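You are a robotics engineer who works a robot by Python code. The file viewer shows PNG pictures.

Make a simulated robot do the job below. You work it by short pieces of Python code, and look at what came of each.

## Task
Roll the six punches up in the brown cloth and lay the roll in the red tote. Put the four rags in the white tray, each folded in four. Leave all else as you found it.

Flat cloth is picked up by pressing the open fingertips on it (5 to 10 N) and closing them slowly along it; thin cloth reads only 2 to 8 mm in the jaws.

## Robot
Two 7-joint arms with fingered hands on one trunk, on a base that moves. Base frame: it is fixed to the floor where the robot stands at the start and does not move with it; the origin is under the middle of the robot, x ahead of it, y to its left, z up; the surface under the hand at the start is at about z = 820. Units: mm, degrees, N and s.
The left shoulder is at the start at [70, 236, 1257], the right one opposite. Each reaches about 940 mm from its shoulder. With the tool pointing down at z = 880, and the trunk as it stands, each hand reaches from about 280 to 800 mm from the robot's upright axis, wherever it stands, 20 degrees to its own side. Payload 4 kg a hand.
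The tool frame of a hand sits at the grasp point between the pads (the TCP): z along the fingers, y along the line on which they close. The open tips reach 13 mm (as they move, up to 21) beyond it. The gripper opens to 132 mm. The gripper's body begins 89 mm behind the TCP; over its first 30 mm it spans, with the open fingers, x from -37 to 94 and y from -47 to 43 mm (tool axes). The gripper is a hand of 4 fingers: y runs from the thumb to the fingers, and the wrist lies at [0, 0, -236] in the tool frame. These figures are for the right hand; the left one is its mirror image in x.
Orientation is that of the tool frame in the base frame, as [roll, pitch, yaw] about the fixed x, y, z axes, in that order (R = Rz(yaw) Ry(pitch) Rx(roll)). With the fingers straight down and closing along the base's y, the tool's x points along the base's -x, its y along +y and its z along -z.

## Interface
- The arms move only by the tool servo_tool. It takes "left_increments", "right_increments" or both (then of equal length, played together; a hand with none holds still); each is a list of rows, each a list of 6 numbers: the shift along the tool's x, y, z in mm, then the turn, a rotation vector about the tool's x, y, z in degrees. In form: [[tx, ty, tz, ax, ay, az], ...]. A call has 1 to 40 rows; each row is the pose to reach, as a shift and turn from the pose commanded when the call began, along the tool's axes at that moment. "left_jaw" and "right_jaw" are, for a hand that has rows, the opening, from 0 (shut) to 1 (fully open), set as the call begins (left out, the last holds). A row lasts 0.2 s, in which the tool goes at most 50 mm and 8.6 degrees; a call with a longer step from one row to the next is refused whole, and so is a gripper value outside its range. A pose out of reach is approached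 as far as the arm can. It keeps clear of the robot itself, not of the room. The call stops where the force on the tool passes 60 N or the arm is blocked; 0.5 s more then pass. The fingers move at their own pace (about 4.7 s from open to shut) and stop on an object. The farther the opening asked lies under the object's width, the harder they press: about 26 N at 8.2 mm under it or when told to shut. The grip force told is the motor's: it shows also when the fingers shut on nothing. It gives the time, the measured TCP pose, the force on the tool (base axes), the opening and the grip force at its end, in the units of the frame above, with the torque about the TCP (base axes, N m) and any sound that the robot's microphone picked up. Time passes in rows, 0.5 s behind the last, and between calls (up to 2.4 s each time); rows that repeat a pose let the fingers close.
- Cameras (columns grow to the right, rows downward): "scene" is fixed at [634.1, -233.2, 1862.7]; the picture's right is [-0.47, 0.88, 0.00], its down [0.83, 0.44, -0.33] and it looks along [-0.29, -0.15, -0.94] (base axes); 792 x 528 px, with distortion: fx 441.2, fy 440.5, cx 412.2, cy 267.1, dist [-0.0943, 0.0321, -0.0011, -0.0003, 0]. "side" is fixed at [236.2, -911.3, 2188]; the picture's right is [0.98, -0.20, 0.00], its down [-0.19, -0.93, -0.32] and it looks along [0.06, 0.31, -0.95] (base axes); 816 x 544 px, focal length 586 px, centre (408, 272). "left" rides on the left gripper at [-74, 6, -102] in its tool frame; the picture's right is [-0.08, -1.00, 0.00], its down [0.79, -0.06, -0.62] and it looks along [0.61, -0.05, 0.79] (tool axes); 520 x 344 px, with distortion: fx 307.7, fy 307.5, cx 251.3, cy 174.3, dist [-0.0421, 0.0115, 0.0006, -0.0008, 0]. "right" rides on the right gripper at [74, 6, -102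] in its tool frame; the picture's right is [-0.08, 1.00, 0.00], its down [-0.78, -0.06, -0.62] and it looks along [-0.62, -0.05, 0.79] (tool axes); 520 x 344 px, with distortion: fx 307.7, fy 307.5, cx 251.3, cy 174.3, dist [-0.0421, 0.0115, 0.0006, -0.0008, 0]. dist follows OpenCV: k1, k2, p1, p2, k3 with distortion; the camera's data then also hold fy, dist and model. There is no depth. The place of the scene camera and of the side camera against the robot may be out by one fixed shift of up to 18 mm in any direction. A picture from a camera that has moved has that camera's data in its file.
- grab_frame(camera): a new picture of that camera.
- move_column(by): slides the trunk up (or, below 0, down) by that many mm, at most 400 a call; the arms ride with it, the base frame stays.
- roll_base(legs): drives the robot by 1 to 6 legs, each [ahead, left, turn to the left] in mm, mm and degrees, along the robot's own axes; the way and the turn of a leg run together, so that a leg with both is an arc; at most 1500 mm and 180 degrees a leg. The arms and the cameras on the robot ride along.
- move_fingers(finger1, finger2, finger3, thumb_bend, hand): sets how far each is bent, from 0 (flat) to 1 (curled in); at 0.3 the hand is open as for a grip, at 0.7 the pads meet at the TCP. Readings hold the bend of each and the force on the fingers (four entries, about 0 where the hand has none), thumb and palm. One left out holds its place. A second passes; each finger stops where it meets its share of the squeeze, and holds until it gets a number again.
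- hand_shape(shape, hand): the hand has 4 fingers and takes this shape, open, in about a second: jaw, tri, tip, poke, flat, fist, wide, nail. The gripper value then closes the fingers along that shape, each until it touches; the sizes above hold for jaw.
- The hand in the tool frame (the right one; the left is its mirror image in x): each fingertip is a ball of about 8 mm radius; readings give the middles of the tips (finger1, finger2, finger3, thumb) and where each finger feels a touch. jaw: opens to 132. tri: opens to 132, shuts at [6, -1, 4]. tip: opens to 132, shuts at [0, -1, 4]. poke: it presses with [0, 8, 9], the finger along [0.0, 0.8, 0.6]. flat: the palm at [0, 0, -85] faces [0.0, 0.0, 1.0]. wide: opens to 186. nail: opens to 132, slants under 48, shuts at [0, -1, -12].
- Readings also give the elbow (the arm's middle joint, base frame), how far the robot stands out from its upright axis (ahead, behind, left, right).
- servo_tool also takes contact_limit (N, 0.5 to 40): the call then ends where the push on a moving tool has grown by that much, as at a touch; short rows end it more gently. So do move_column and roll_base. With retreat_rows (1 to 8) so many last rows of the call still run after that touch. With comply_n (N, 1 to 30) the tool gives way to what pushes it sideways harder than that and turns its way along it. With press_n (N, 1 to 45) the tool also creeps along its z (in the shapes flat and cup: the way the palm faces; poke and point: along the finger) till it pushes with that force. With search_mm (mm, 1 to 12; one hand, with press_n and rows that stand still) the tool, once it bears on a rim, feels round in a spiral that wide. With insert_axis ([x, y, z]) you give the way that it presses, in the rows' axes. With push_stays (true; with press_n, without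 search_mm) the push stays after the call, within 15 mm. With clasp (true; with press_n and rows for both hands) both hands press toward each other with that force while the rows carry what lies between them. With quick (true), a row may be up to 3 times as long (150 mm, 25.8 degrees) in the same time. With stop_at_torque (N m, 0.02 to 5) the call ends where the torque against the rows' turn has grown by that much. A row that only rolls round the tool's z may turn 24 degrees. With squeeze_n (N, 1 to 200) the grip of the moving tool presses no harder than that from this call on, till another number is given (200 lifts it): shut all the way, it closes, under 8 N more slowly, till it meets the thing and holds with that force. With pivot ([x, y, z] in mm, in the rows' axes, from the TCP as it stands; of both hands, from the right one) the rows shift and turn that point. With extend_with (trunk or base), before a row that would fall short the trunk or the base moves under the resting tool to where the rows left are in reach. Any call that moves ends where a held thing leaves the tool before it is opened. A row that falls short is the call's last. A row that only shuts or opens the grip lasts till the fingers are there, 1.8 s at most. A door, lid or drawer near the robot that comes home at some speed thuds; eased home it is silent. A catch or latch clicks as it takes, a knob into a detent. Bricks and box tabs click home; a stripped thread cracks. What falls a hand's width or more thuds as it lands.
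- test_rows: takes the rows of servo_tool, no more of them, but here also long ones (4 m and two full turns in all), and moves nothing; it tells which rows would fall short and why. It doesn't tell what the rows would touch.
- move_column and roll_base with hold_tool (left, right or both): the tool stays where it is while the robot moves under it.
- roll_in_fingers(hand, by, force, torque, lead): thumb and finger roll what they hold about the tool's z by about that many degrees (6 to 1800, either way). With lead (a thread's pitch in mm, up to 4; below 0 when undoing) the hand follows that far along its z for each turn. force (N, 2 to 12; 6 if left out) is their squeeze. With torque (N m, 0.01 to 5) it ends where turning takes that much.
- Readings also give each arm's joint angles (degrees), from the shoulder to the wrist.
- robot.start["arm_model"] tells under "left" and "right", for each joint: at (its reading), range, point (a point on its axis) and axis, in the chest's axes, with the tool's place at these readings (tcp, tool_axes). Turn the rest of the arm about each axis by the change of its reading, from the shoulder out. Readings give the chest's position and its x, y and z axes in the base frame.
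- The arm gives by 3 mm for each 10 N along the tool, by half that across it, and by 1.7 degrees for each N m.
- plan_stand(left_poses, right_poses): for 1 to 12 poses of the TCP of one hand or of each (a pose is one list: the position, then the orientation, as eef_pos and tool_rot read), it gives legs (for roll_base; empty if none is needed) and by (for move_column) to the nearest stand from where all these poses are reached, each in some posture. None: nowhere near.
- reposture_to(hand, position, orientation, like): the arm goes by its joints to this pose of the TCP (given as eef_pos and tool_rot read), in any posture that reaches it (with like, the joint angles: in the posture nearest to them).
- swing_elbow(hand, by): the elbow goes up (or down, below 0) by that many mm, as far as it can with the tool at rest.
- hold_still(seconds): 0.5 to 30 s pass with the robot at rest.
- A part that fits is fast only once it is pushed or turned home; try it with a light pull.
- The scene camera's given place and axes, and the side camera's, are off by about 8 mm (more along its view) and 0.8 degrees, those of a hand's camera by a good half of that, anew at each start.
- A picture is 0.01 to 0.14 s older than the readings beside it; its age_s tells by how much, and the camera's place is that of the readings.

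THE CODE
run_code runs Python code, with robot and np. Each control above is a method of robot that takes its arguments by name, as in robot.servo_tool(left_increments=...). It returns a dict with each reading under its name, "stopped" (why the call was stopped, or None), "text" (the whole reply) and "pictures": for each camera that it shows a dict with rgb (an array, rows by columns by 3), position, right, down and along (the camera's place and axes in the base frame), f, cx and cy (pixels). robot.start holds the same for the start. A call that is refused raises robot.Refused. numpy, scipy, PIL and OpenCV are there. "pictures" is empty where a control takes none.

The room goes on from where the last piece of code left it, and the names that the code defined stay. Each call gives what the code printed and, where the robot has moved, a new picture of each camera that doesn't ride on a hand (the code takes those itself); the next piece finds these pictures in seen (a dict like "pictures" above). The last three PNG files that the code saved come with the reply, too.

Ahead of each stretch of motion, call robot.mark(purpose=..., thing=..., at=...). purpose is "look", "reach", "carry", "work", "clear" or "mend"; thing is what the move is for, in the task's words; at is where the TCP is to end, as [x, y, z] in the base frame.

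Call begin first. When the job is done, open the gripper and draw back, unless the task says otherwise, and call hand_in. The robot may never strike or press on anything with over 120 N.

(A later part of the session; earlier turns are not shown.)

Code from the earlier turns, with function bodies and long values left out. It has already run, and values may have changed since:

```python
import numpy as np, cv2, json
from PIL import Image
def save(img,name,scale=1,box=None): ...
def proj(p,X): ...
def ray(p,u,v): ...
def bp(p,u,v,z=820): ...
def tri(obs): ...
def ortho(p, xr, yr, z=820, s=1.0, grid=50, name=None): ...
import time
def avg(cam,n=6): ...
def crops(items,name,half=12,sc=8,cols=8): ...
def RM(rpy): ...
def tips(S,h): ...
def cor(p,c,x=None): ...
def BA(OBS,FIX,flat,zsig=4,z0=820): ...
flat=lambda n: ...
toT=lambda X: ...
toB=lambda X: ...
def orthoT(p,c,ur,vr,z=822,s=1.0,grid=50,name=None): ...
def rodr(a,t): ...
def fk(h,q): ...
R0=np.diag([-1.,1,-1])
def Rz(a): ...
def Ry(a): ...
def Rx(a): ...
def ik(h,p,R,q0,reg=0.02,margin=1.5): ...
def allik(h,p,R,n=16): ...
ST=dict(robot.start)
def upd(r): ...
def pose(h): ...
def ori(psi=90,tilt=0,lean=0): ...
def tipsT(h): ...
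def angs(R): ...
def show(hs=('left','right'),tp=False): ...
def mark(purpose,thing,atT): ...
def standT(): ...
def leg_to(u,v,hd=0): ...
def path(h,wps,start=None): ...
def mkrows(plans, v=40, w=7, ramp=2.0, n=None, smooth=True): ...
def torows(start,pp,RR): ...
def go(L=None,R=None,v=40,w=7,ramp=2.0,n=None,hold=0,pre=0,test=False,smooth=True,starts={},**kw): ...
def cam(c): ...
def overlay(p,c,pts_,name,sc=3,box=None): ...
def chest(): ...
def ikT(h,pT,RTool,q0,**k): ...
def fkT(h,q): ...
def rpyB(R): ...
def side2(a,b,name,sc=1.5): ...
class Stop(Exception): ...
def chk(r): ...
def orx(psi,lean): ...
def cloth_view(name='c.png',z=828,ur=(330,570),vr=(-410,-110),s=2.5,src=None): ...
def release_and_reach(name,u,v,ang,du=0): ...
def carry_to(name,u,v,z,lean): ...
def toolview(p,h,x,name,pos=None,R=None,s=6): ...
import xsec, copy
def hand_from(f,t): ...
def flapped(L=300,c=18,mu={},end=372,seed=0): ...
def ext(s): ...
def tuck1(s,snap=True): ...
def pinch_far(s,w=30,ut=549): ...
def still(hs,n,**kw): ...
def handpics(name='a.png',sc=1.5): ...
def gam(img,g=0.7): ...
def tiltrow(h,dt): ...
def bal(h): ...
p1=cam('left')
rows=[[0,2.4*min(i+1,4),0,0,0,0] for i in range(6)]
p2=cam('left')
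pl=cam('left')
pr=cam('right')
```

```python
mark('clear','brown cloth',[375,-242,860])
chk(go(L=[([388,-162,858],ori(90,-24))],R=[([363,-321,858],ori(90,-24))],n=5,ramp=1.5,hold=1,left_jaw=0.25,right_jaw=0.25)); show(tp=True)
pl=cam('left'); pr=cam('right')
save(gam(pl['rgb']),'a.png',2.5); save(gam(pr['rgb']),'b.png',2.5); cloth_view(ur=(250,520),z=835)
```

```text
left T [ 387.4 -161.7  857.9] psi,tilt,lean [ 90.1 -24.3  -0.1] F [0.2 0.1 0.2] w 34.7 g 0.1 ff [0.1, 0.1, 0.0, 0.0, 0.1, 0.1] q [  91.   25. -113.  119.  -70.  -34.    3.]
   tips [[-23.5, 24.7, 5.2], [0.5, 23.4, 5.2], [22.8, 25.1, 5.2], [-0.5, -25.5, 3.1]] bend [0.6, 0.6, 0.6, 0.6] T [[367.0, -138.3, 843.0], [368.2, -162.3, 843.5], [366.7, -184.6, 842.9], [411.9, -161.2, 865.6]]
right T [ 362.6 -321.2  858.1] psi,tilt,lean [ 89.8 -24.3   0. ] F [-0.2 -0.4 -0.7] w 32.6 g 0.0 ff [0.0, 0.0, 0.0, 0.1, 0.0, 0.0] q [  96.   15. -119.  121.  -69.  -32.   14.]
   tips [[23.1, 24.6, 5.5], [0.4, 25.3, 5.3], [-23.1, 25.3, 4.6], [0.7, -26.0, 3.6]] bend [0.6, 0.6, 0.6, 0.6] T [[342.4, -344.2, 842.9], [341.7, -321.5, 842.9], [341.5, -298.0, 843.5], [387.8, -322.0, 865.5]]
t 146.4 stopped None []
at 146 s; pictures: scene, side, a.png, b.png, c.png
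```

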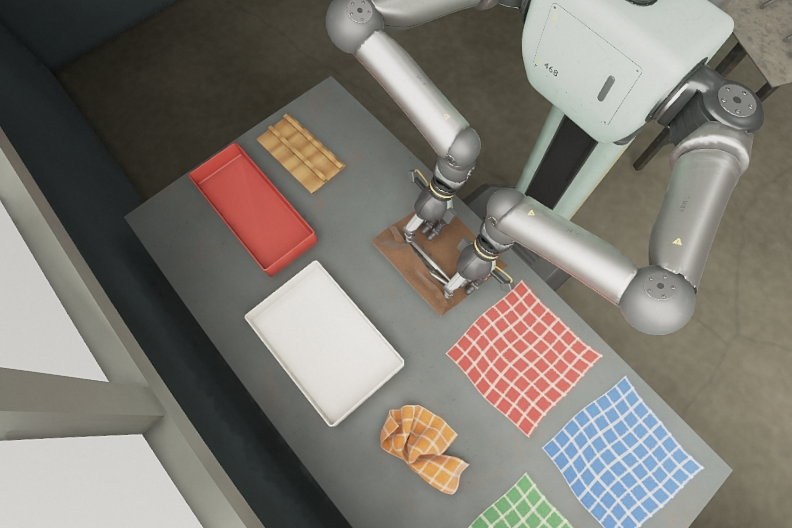

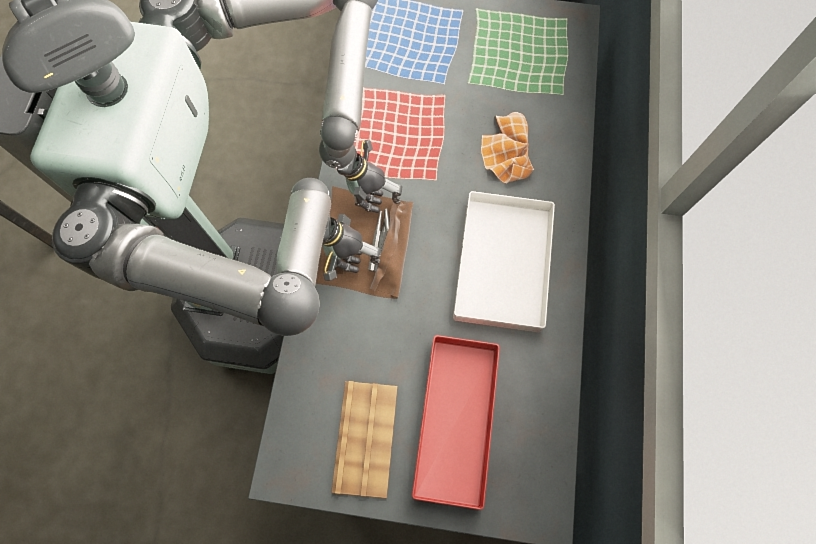

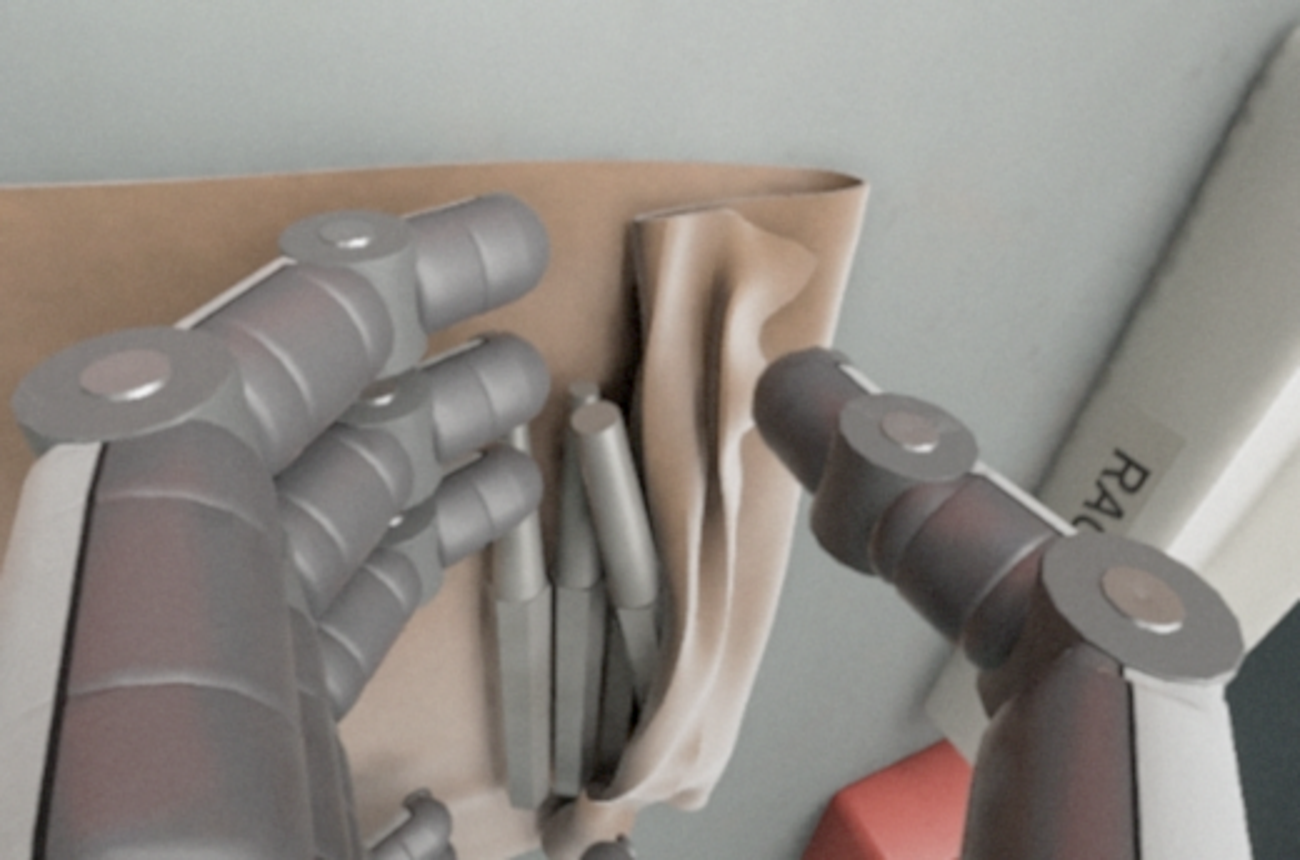

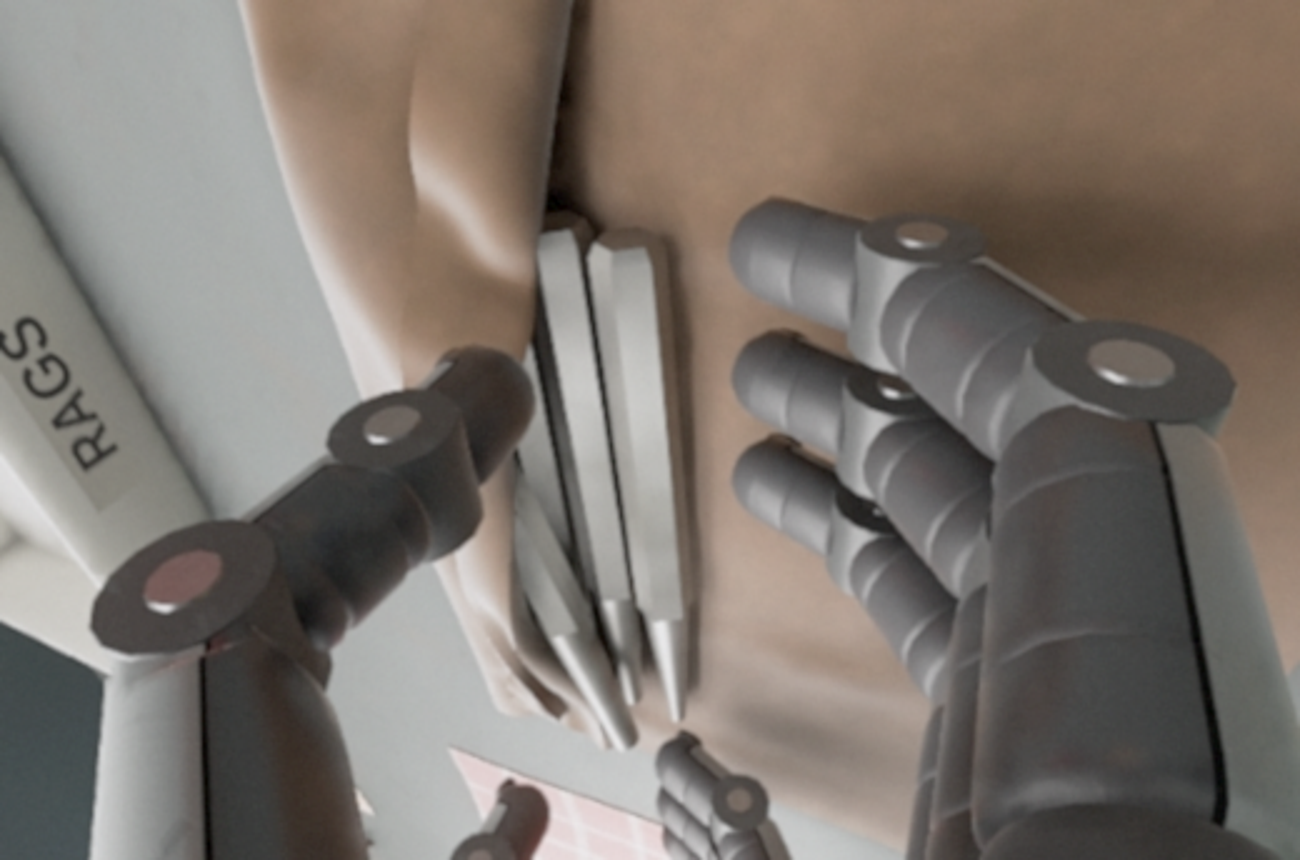

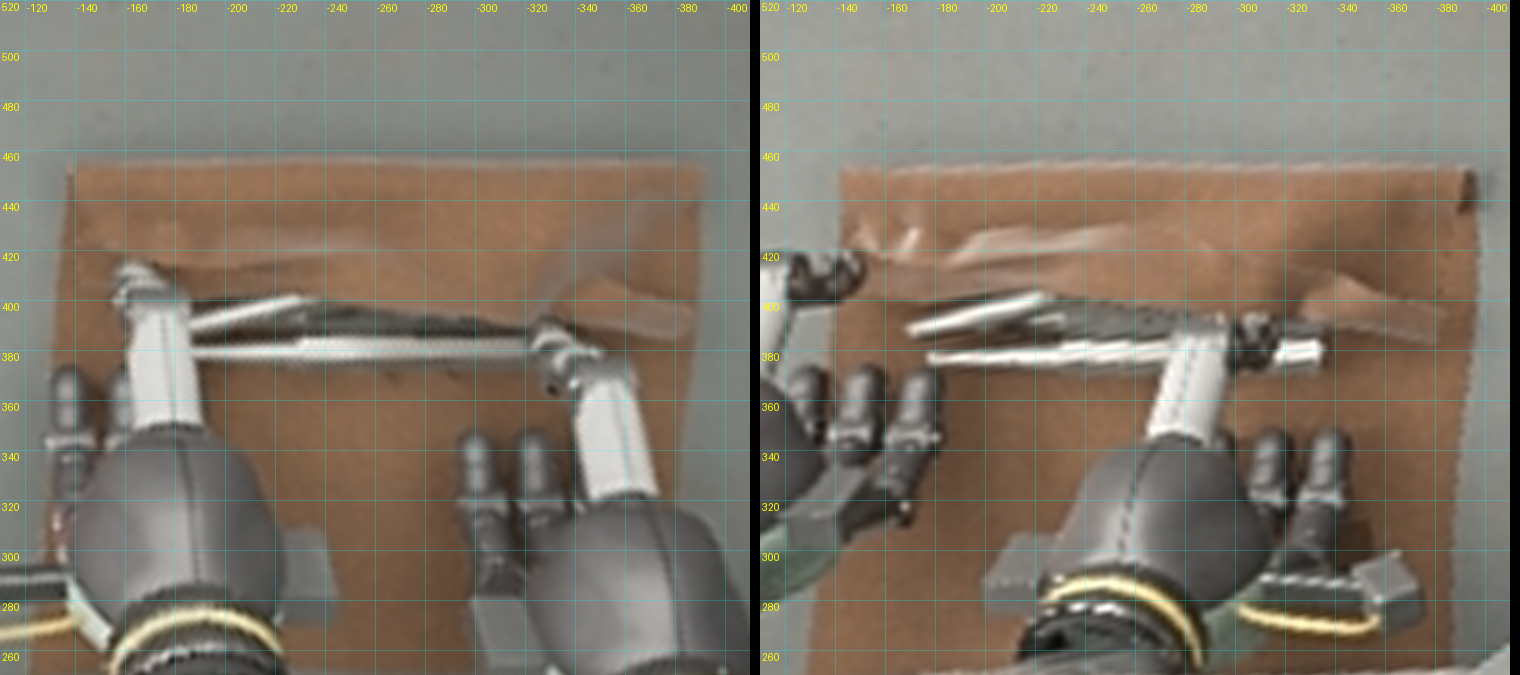

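```python
def multi(name,specs,ur,vr,z,s,grid=10):
    ims=[orthoT(p,c,ur,vr,z=z,s=s,grid=grid) for p,c in specs]
    im=Image.new('RGB',(ims[0].width,sum(i.height+6 for i in ims))); y=0
    for i in ims: im.paste(i,(0,y)); y+=i.height+6
    im=Image.fromarray(gam(np.array(im),.8)); im.save(name)
multi('a.png',[(avg('scene',3),'scene'),(avg('side',3),'side')],(350,470),(-410,-110),833,4.5)
multi('b.png',[(pl,'left'),(pr,'right')],(350,470),(-410,-110),833,4.5)
```

```text
at 146 s; pictures: a.png, b.png
```

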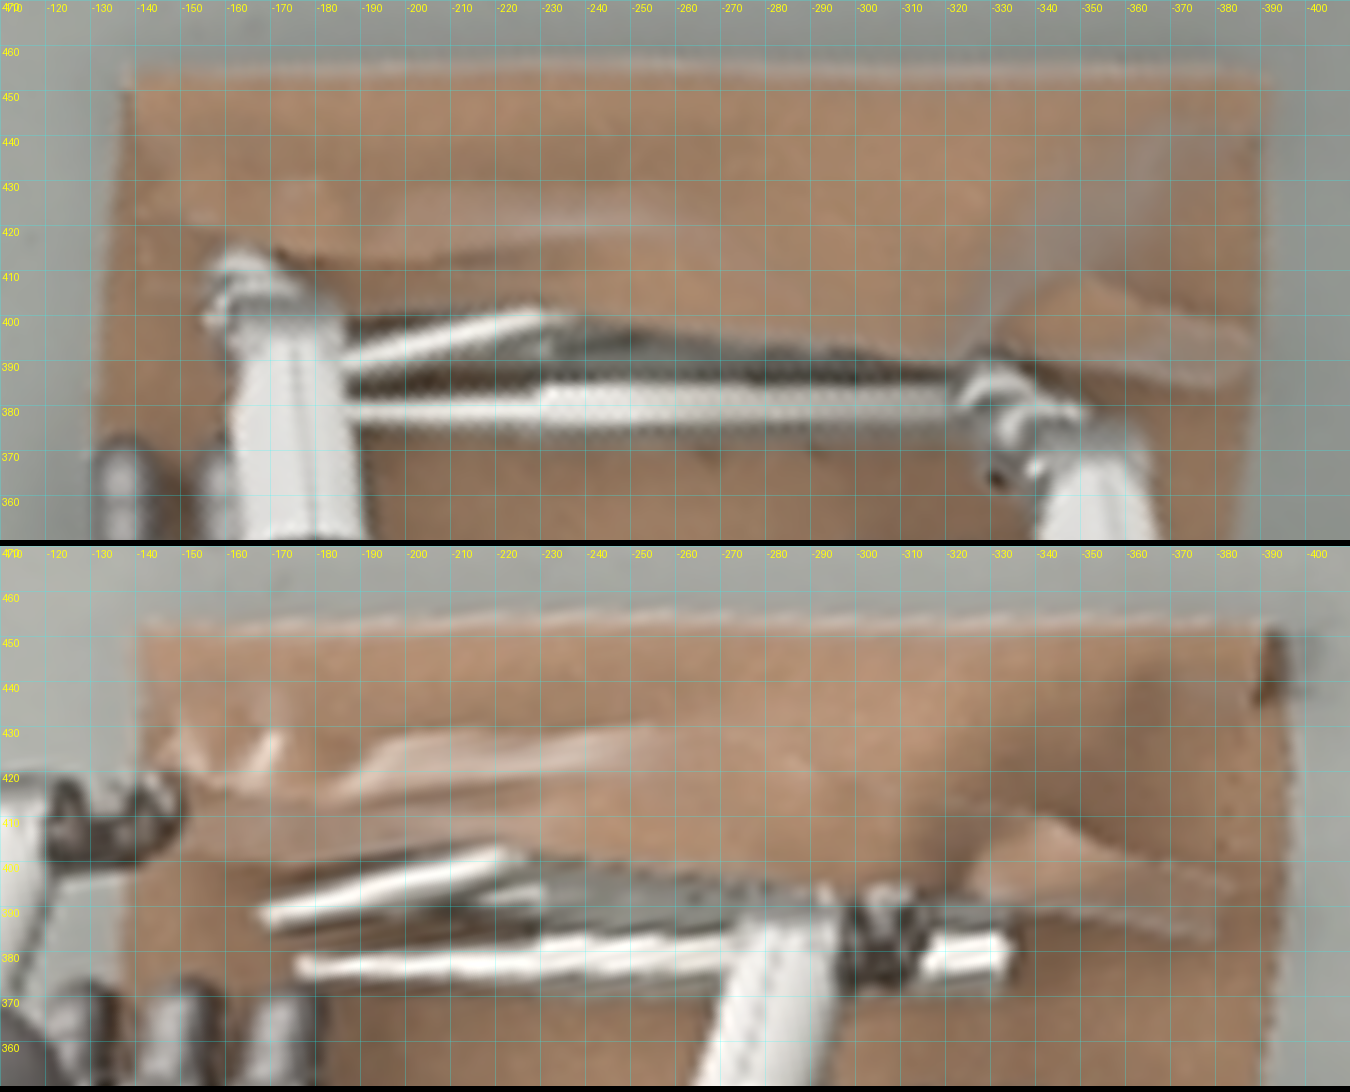

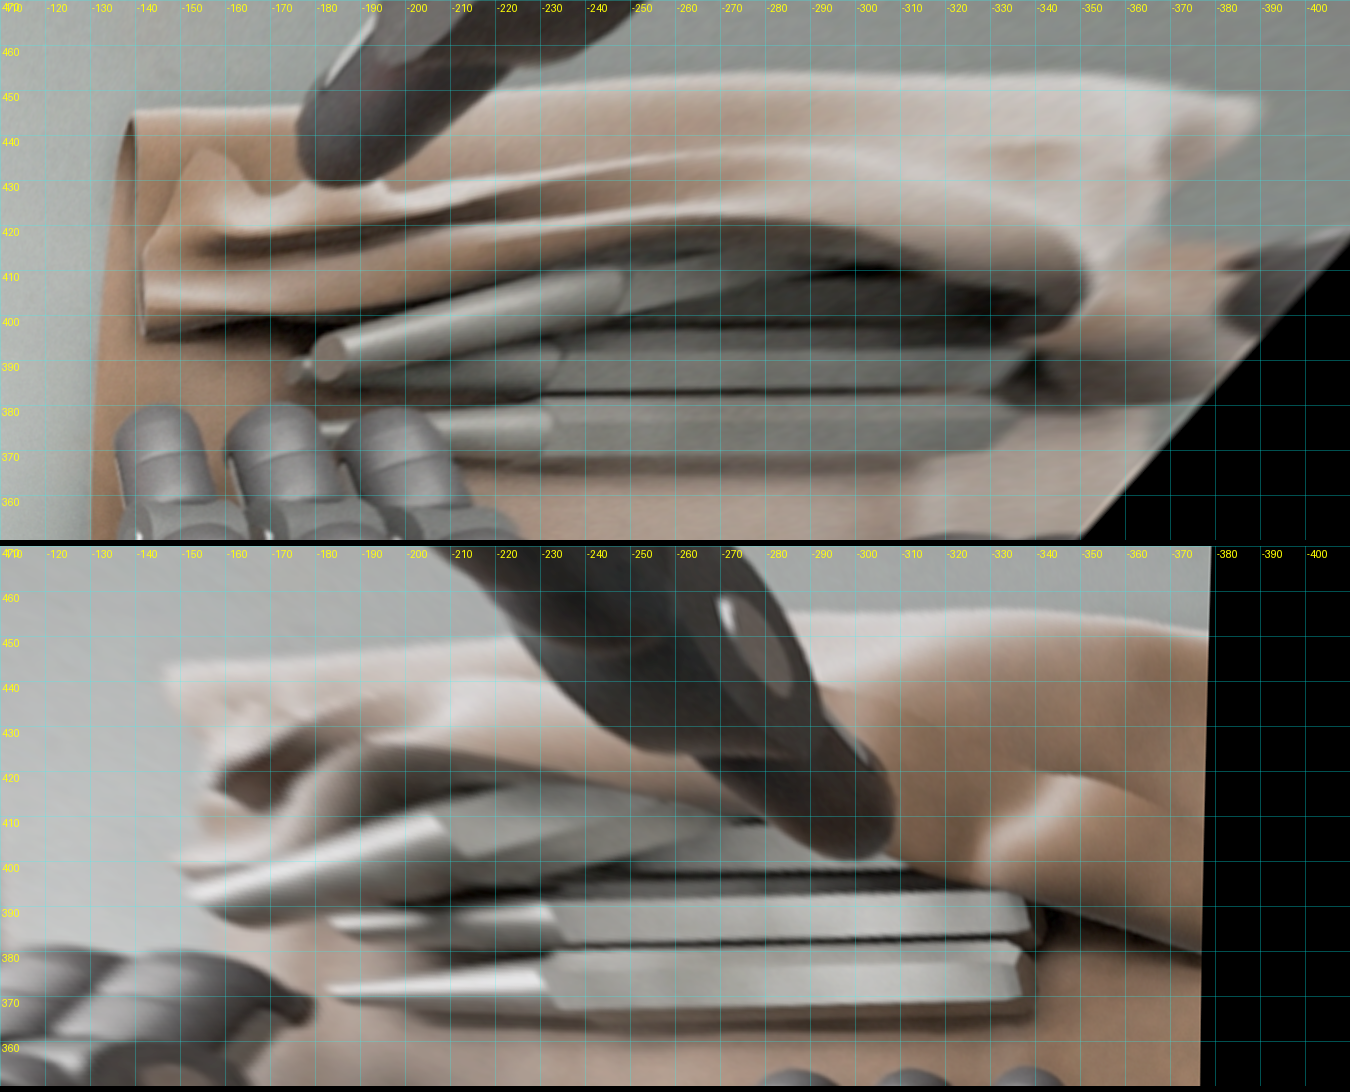

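```python
def state_now(mu={},c=10,seed=0,N=49):
    rg=np.random.default_rng(seed)
    rods=[(378+rg.normal(0,.3),7.8,0),(392.8,7.8,0),(407.5,7.8,0),(423+rg.normal(0,.5),7.8,0),(441+rg.normal(0,1.5),7.8,0),(415+rg.choice([-15,0,15])*0,19,0)]
    s=xsec.Sim(rods,u0=240,L=300,N=N,c=c,mu=mu)
    poly=np.array([(240,.9),(448,.9),(455,5),(455,12),(448,17),(432,21),(420,27),(408,27),(395,24),(370,20)],float)
    d=np.concatenate([[0],np.cumsum(np.linalg.norm(np.diff(poly,axis=0),axis=1))]); t=np.arange(N)*s.l
    s.q[0:2*N:2]=np.interp(t,d,poly[:,0]); s.q[1:2*N:2]=np.interp(t,d,poly[:,1]); s.settle(20); return s
def squeeze(s,zf0=11,zf1=17,zt=12,gap=40,snap=True,ut=463):
    sn=(lambda x:x) if snap else (lambda x:None)
    f=np.array([358,zf0]); t=np.array([ut+4,zt])
    s.jump(hand_from(f+[0,35],t+[0,35])); s.move(hand_from(f,t),ds=2,snap=sn('down'))
    uf=ut-gap-17; mx=0
    for a in (0.33,.66,1):
        s.move(hand_from([362+(uf-362)*a,zf0+(zf1-zf0)*a],[ut,zt]),snap=sn('')); mx=max(mx,abs(s.q[-4])*s.kf)
    s.move(hand_from([uf-12,zf1],[ut+6,zt]),ds=.5); h=s.hand; s.move((h[0]-5,h[1]+40,h[2],h[3]+10),ds=2); s.settle(15,sn('end'))
    a,b,hh=ext(s); return round(b-a),round(a),round(mx)
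MUS=[{},dict(ct=.4,cr=.8,cc=.8,rr=.3),dict(ct=.7,cr=.5,cc=.8,rr=.5),dict(ct=.6,cr=.6,rr=.2,fr=1.0)]
s=state_now(); s.snap('now'); print(squeeze(s)); fr=s.frames
s=state_now(mu=MUS[1]); print(squeeze(s,zf1=24)); fr+=s.frames
xsec.draw(fr,s.N,'a.png')
t=time.time()
for zf1,gap in [(11,42),(17,42),(24,42),(24,34),(17,34)]:
    print(zf1,gap,[squeeze(state_now(mu=m,seed=i,N=37),zf1=zf1,gap=gap,snap=False) for i,m in enumerate(MUS)])
print(time.time()-t)
```

```text
(72, 386, 12)
(71, 387, 6)
11 42 [(66, 397, 29), (65, 396, 29), (67, 394, 28), (65, 397, 30)]
17 42 [(71, 387, 13), (69, 390, 15), (67, 391, 23), (66, 394, 12)]
24 42 [(66, 386, 5), (70, 386, 3), (66, 387, 3), (70, 386, 3)]
24 34 [(68, 387, 6), (71, 385, 5), (66, 388, 6), (72, 386, 4)]
17 34 [(67, 394, 30), (67, 391, 14), (53, 408, 17), (73, 388, 14)]
23.138006687164307
at 146 s; pictures: a.png
```

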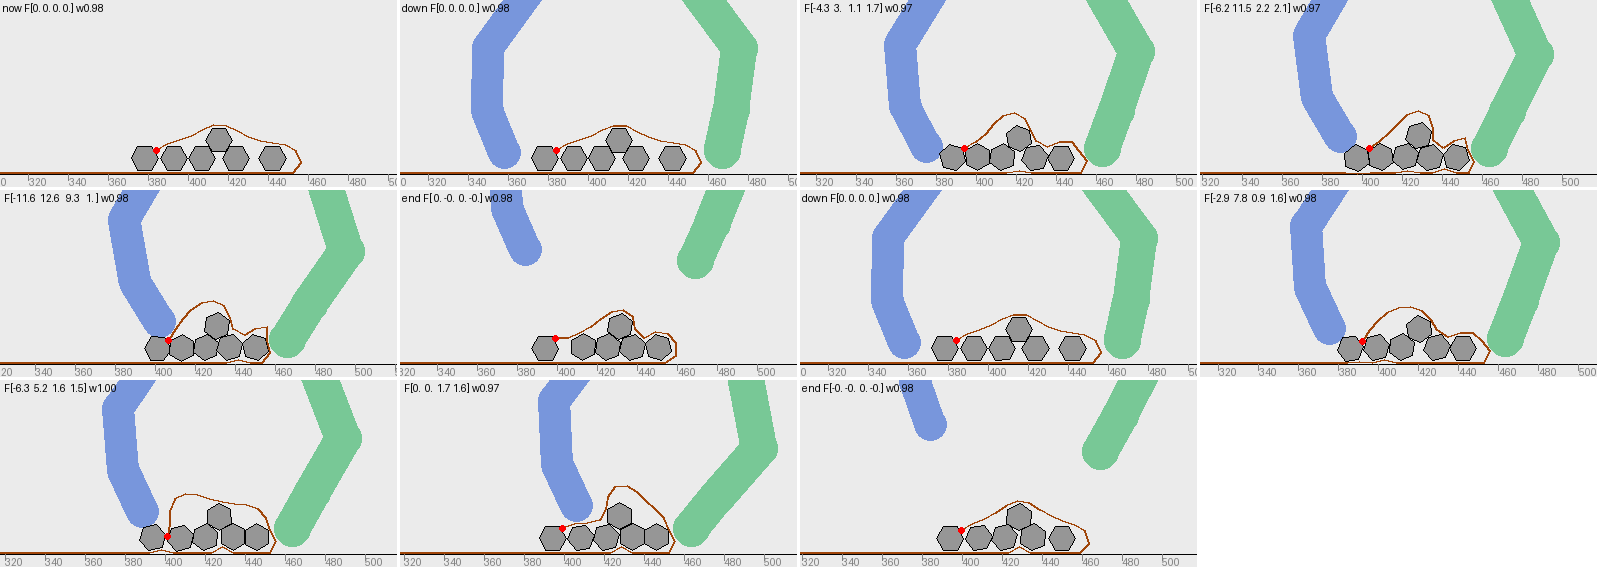

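```python
def wrap_tail(s,snap=True,uend=None,extra=0):
    sn=(lambda x:x) if snap else (lambda x:None)
    k=0
    for p in [(250,40),(300,100),(370,125),(430,105),(480,65),(497+extra,25),(497+extra,4)]: s.move(pin=(k,p),ds=1.5,snap=sn('tail') if p[0] in(370,480) else None)
    s.settle(20,sn('laid'))
def grip_lift(s,zt=12.5,zf=10.5,sq=15,lift=45,vz=.25,snap=True,tiltup=0):
    sn=(lambda x:x) if snap else (lambda x:None)
    a,b,hh=ext(s); f=np.array([a-16,zf]); t=np.array([b+18,zt])
    s.jump(hand_from(f+[0,35],t+[0,35])); s.move(hand_from(f,t),ds=2,snap=sn('down'))
    h=np.array(s.hand)
    def close(h):
        F=(-s.q[-4]+s.q[-2])/2*s.kf
        h[3]=max(-3,h[3]+np.clip((F-sq)*0.25,-0.56,0.3)); return F
    for i in range(90):
        F=close(h); s.step(h)
        if F>sq*.95 and i>10: break
    if snap: s.snap(f'grip {h[3]:.0f}')
    z0=h[1]; nxt=12
    while h[1]<z0+lift:
        close(h); h[1]+=vz; h[2]+=tiltup*vz/lift; s.step(h)
        if h[1]-z0>=nxt and snap: s.snap(f'up {h[3]:.0f}'); nxt+=16
    for i in range(30): close(h); s.step(h)
    if snap: s.snap(f'held {h[3]:.0f}')
    return round(s.rods()[:,1].min()-7),round(h[3])
s=state_now(mu=MUS[1],N=43); wrap_tail(s); print(grip_lift(s,lift=60)); fr=s.frames
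s=state_now(mu=MUS[2],N=43); wrap_tail(s); print(grip_lift(s,lift=60)); fr+=s.frames
xsec.draw(fr,s.N,'a.png',cols=5,sc=1.7,W=190,Hh=120)
```

```text
(1, -3)
(1, -3)
at 146 s; pictures: a.png
```

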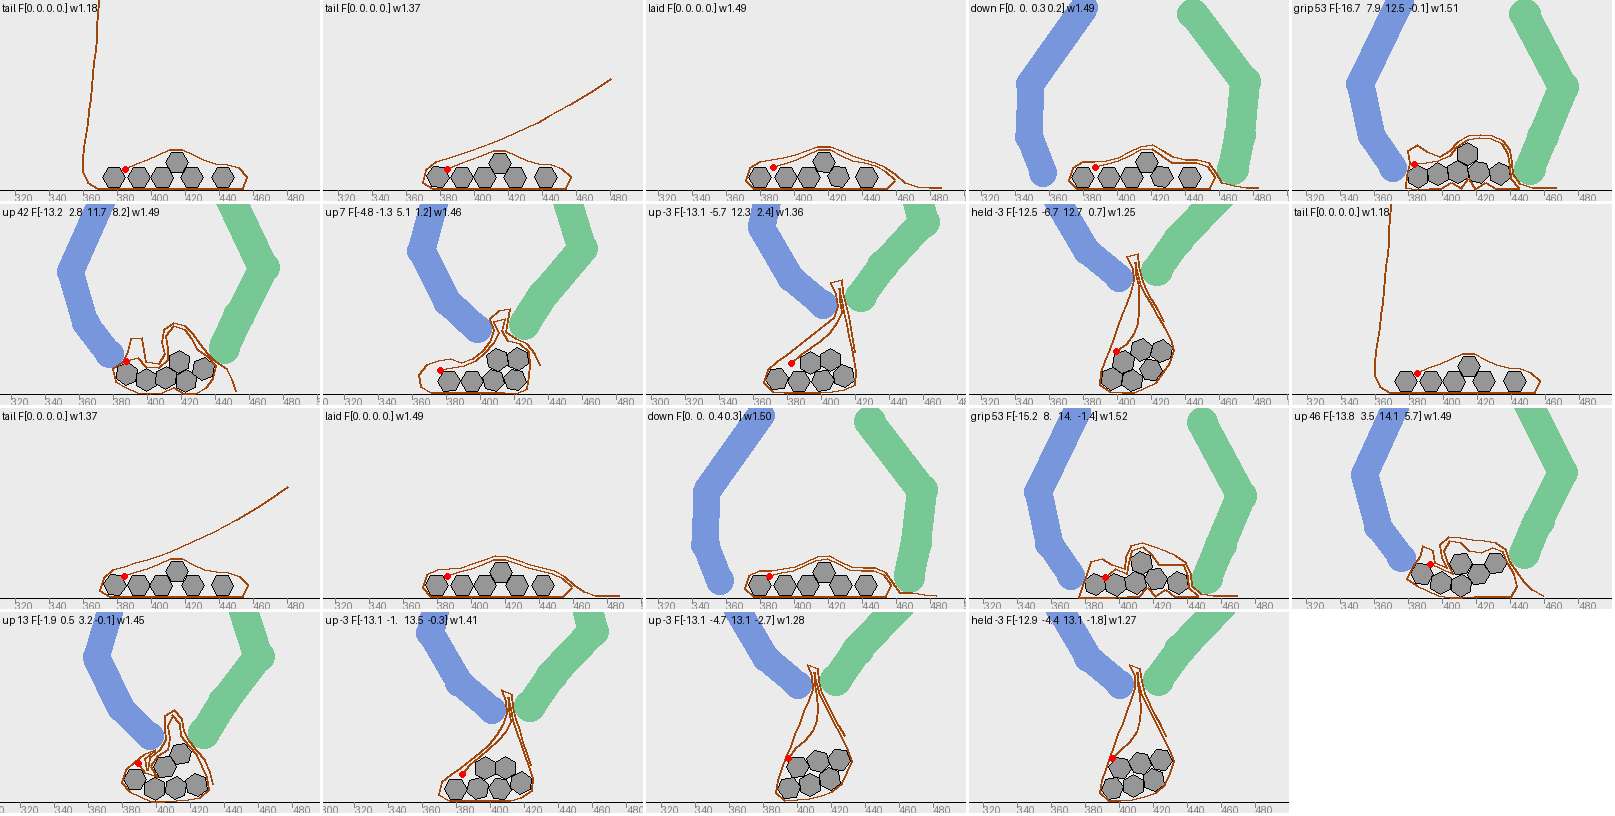

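```python
def wire(s,uend=425,z=7,snap=True):
    sn=(lambda x:x) if snap else (lambda x:None); k=s.N-1
    for p in [(370,22),(355,12),(355,z)]: s.move(pin=(k,p),ds=1.0)
    if snap: s.snap('front')
    for u in np.linspace(355,uend,5)[1:]: s.move(pin=(k,(u,z)),ds=.6,snap=sn(f'{u:.0f} base {s.q[0]:.0f}'))
    s.settle(30,sn('free')); a,b,hh=ext(s); return round(b-a),round(s.wind(),2),round(s.q[0]-240)
fr=[]
for m in MUS:
    s=state_now(mu=m,N=43); print(wire(s,uend=440)); fr+=s.frames
xsec.draw(fr,s.N,'a.png',cols=6,sc=1.9,W=140,Hh=75)
```

```text
(66, np.float64(0.98), 45)
(72, np.float64(0.98), 63)
(65, np.float64(0.99), 47)
(66, np.float64(0.99), 47)
at 146 s; pictures: a.png
```

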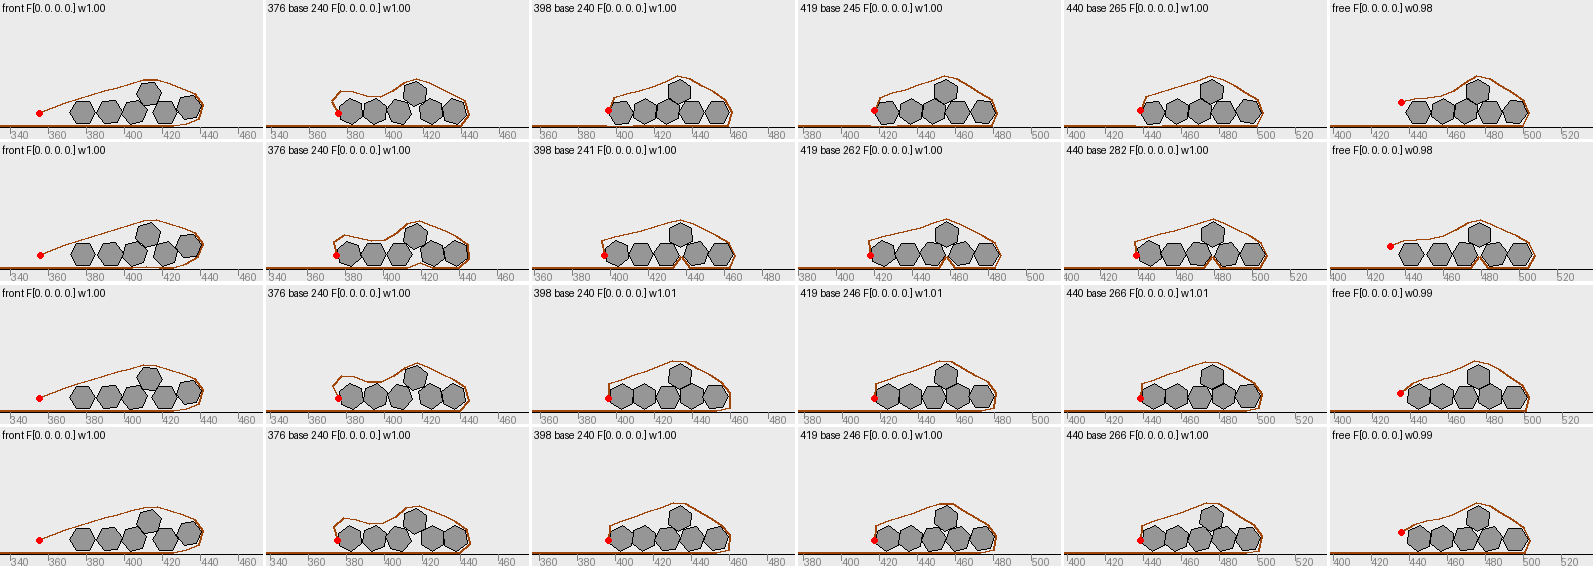

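```python
def thumb_at(h,P,R,loc=None):
    t=np.array(ST[h+'_fingertips'][3] if loc is None else loc); return np.array(P,float)-R@t
def oz(psi,tilt): return Rz(psi-90)@Ry(tilt)@Rz(90)@R0
RL_,RR_=oz(65,14),oz(115,14)
Lw=[(thumb_at('left',[432,-152,868],oz(75,-2)),oz(75,-2)),(thumb_at('left',[436,-152,848],RL_),RL_),(thumb_at('left',[434,-152,831.5],RL_),RL_)]
Rw=[(thumb_at('right',[405,-345,868],oz(105,-2)),oz(105,-2)),(thumb_at('right',[409,-351,850],RR_),RR_),(thumb_at('right',[407,-351,834],RR_),RR_)]
r=go(L=Lw,R=Rw,test=True)
if 'short' not in r['text']:
    mark('work','brown cloth',Lw[-1][0])
    chk(go(L=Lw,R=Rw,v=[25,15,8])); show(tp=True)
    pl=cam('left'); pr=cam('right')
    save(gam(pl['rgb']),'a.png',2.5); save(gam(pr['rgb']),'b.png',2.5)
```

```text
9 rows: every row is in reach
left fingertips at the last pose, as now bent (base frame): [[338.0, -240.0, 842.0], [322.0, -257.0, 842.0], [305.0, -272.0, 842.0], [357.0, -291.0, 831.0]]
right fingertips at the last pose, as now bent (base frame): [[218.0, -495.0, 845.0], [215.0, -472.0, 845.0], [212.0, -449.0, 845.0], [264.0, -468.0, 834.0]]
left T [ 412.5 -143.   840.8] psi,tilt,lean [64.2 12.7  6. ] F [ 0.  -0.1  0.5] w 34.7 g 0.0 ff [0.0, 0.0, 0.0, 0.0, 0.0, 0.0] q [  96.   12. -122.   80.  -70.   20.  -48.]
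   tips [[-23.5, 24.7, 5.2], [0.5, 23.4, 5.2], [22.8, 25.1, 5.2], [-0.5, -25.5, 3.1]] bend [0.6, 0.6, 0.6, 0.59] T [[399.7, -111.0, 841.7], [390.6, -133.3, 841.4], [379.7, -152.8, 841.8], [434.5, -152.7, 831.6]]
right T [ 384.5 -361.   843.4] psi,tilt,lean [115.7  12.7  -6. ] F [-0.4  0.2  0.3] w 32.6 g 0.0 ff [0.0, 0.0, 0.1, 0.0, 0.0, 0.1] q [  97.   12. -122.   87.  -69.   19.  -43.]
   tips [[23.1, 24.6, 5.5], [0.4, 25.3, 5.3], [-23.1, 25.3, 4.6], [0.7, -26.0, 3.6]] bend [0.6, 0.6, 0.6, 0.6] T [[371.4, -392.6, 844.0], [361.3, -372.3, 844.4], [351.5, -350.9, 845.1], [406.9, -351.3, 833.6]]
t 149.1 stopped None []
at 149 s; pictures: scene, side, a.png, b.png
```

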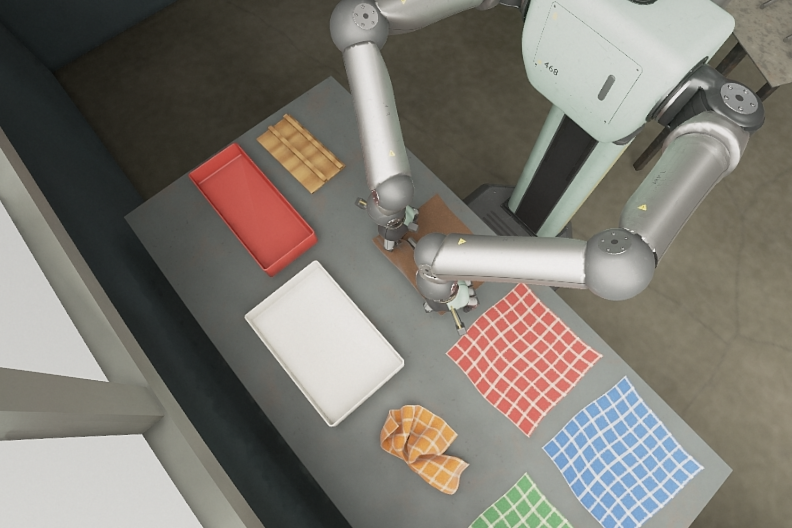

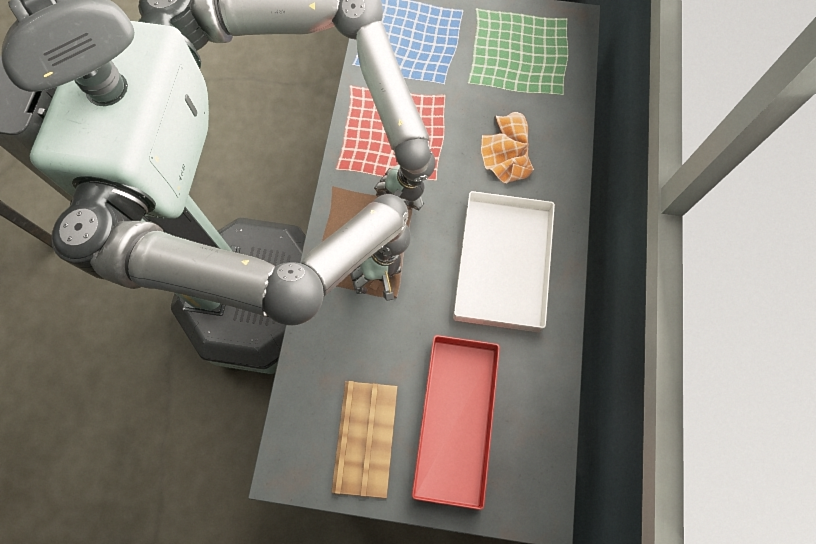

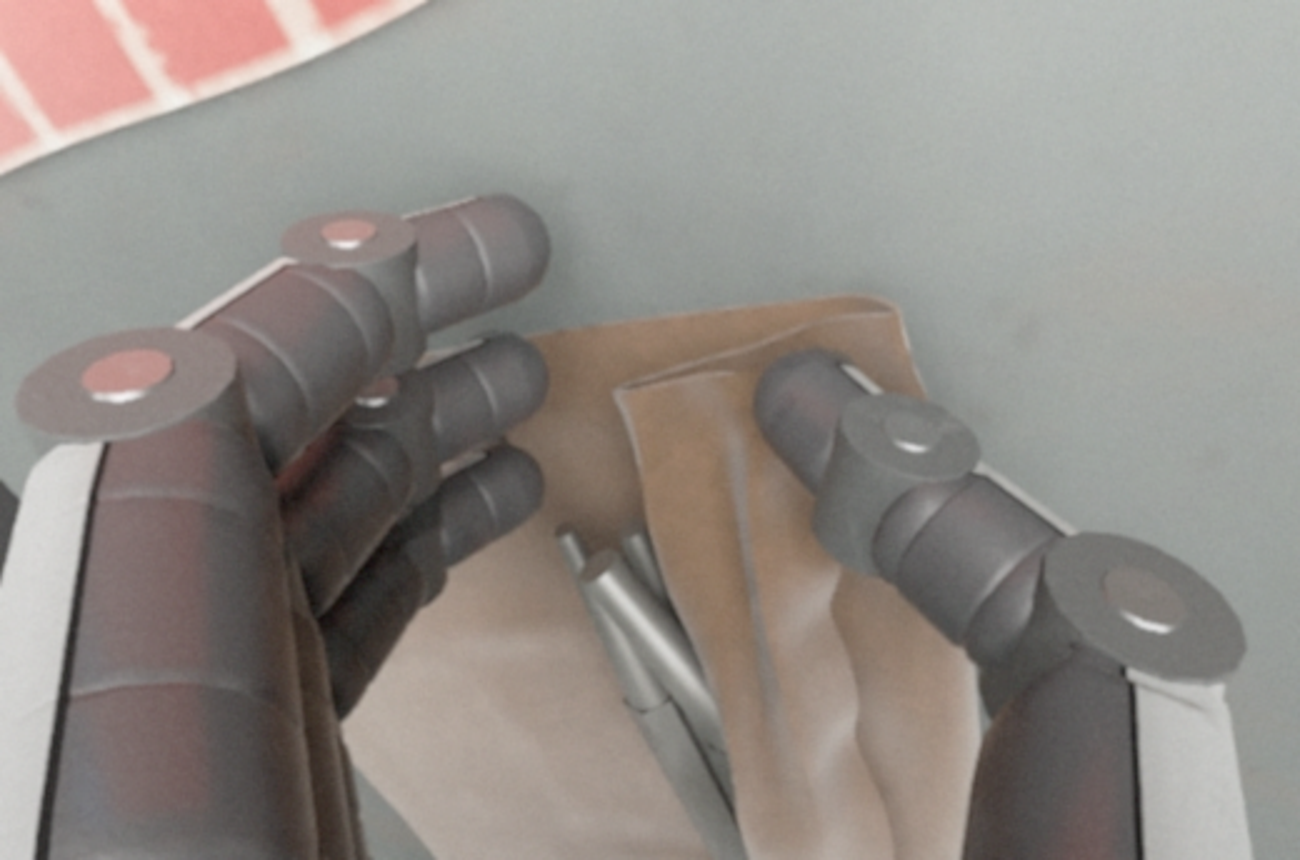

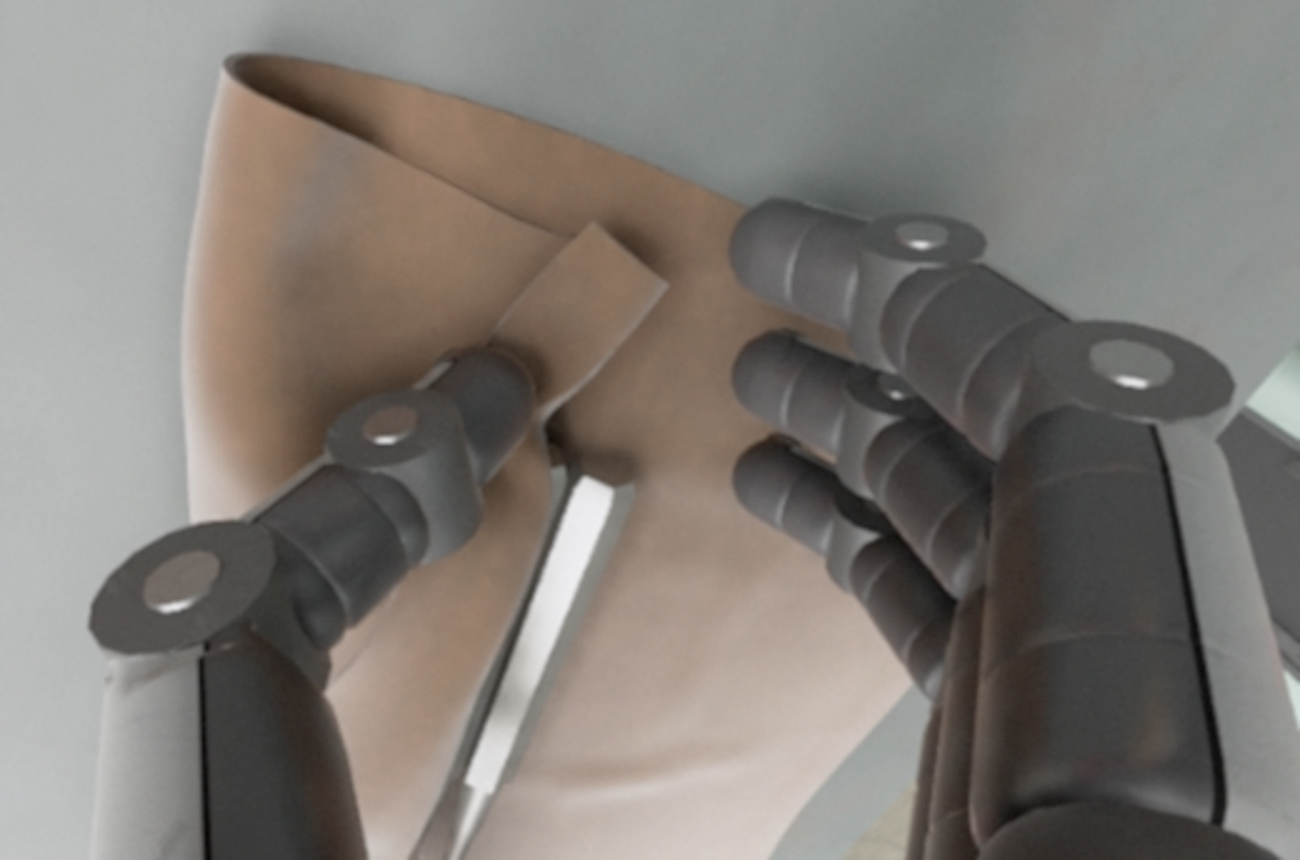

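```python
pL,RL_=pose('left'); pR,RR_=pose('right')
chk(go(L=[(pL+[-30,3,-0.5],RL_)],R=[(pR+[-20,-10,-0.5],RR_)],v=6,ramp=1)); show()
pl=cam('left'); pr=cam('right')
save(gam(pl['rgb']),'a.png',2.5); save(gam(pr['rgb']),'b.png',2.5)
```

```text
left T [ 382.2 -139.9  840.9] psi,tilt,lean [64.3 12.6  6. ] F [ 0.7 -0.4  1.3] w 35.0 g 0.0 ff [0.1, 0.0, 0.0, 0.0, 0.1, 0.0] q [  96.   15. -121.   89.  -70.   16.  -43.]
right T [ 364.7 -370.7  843.5] psi,tilt,lean [115.7  12.7  -6. ] F [-0.1  0.2 -0.1] w 33.0 g 0.0 ff [0.1, 0.0, 0.0, 0.1, 0.0, 0.1] q [  97.   15. -121.   92.  -69.   16.  -40.]
t 150.9 stopped None []
at 151 s; pictures: scene, side, a.png, b.png
```

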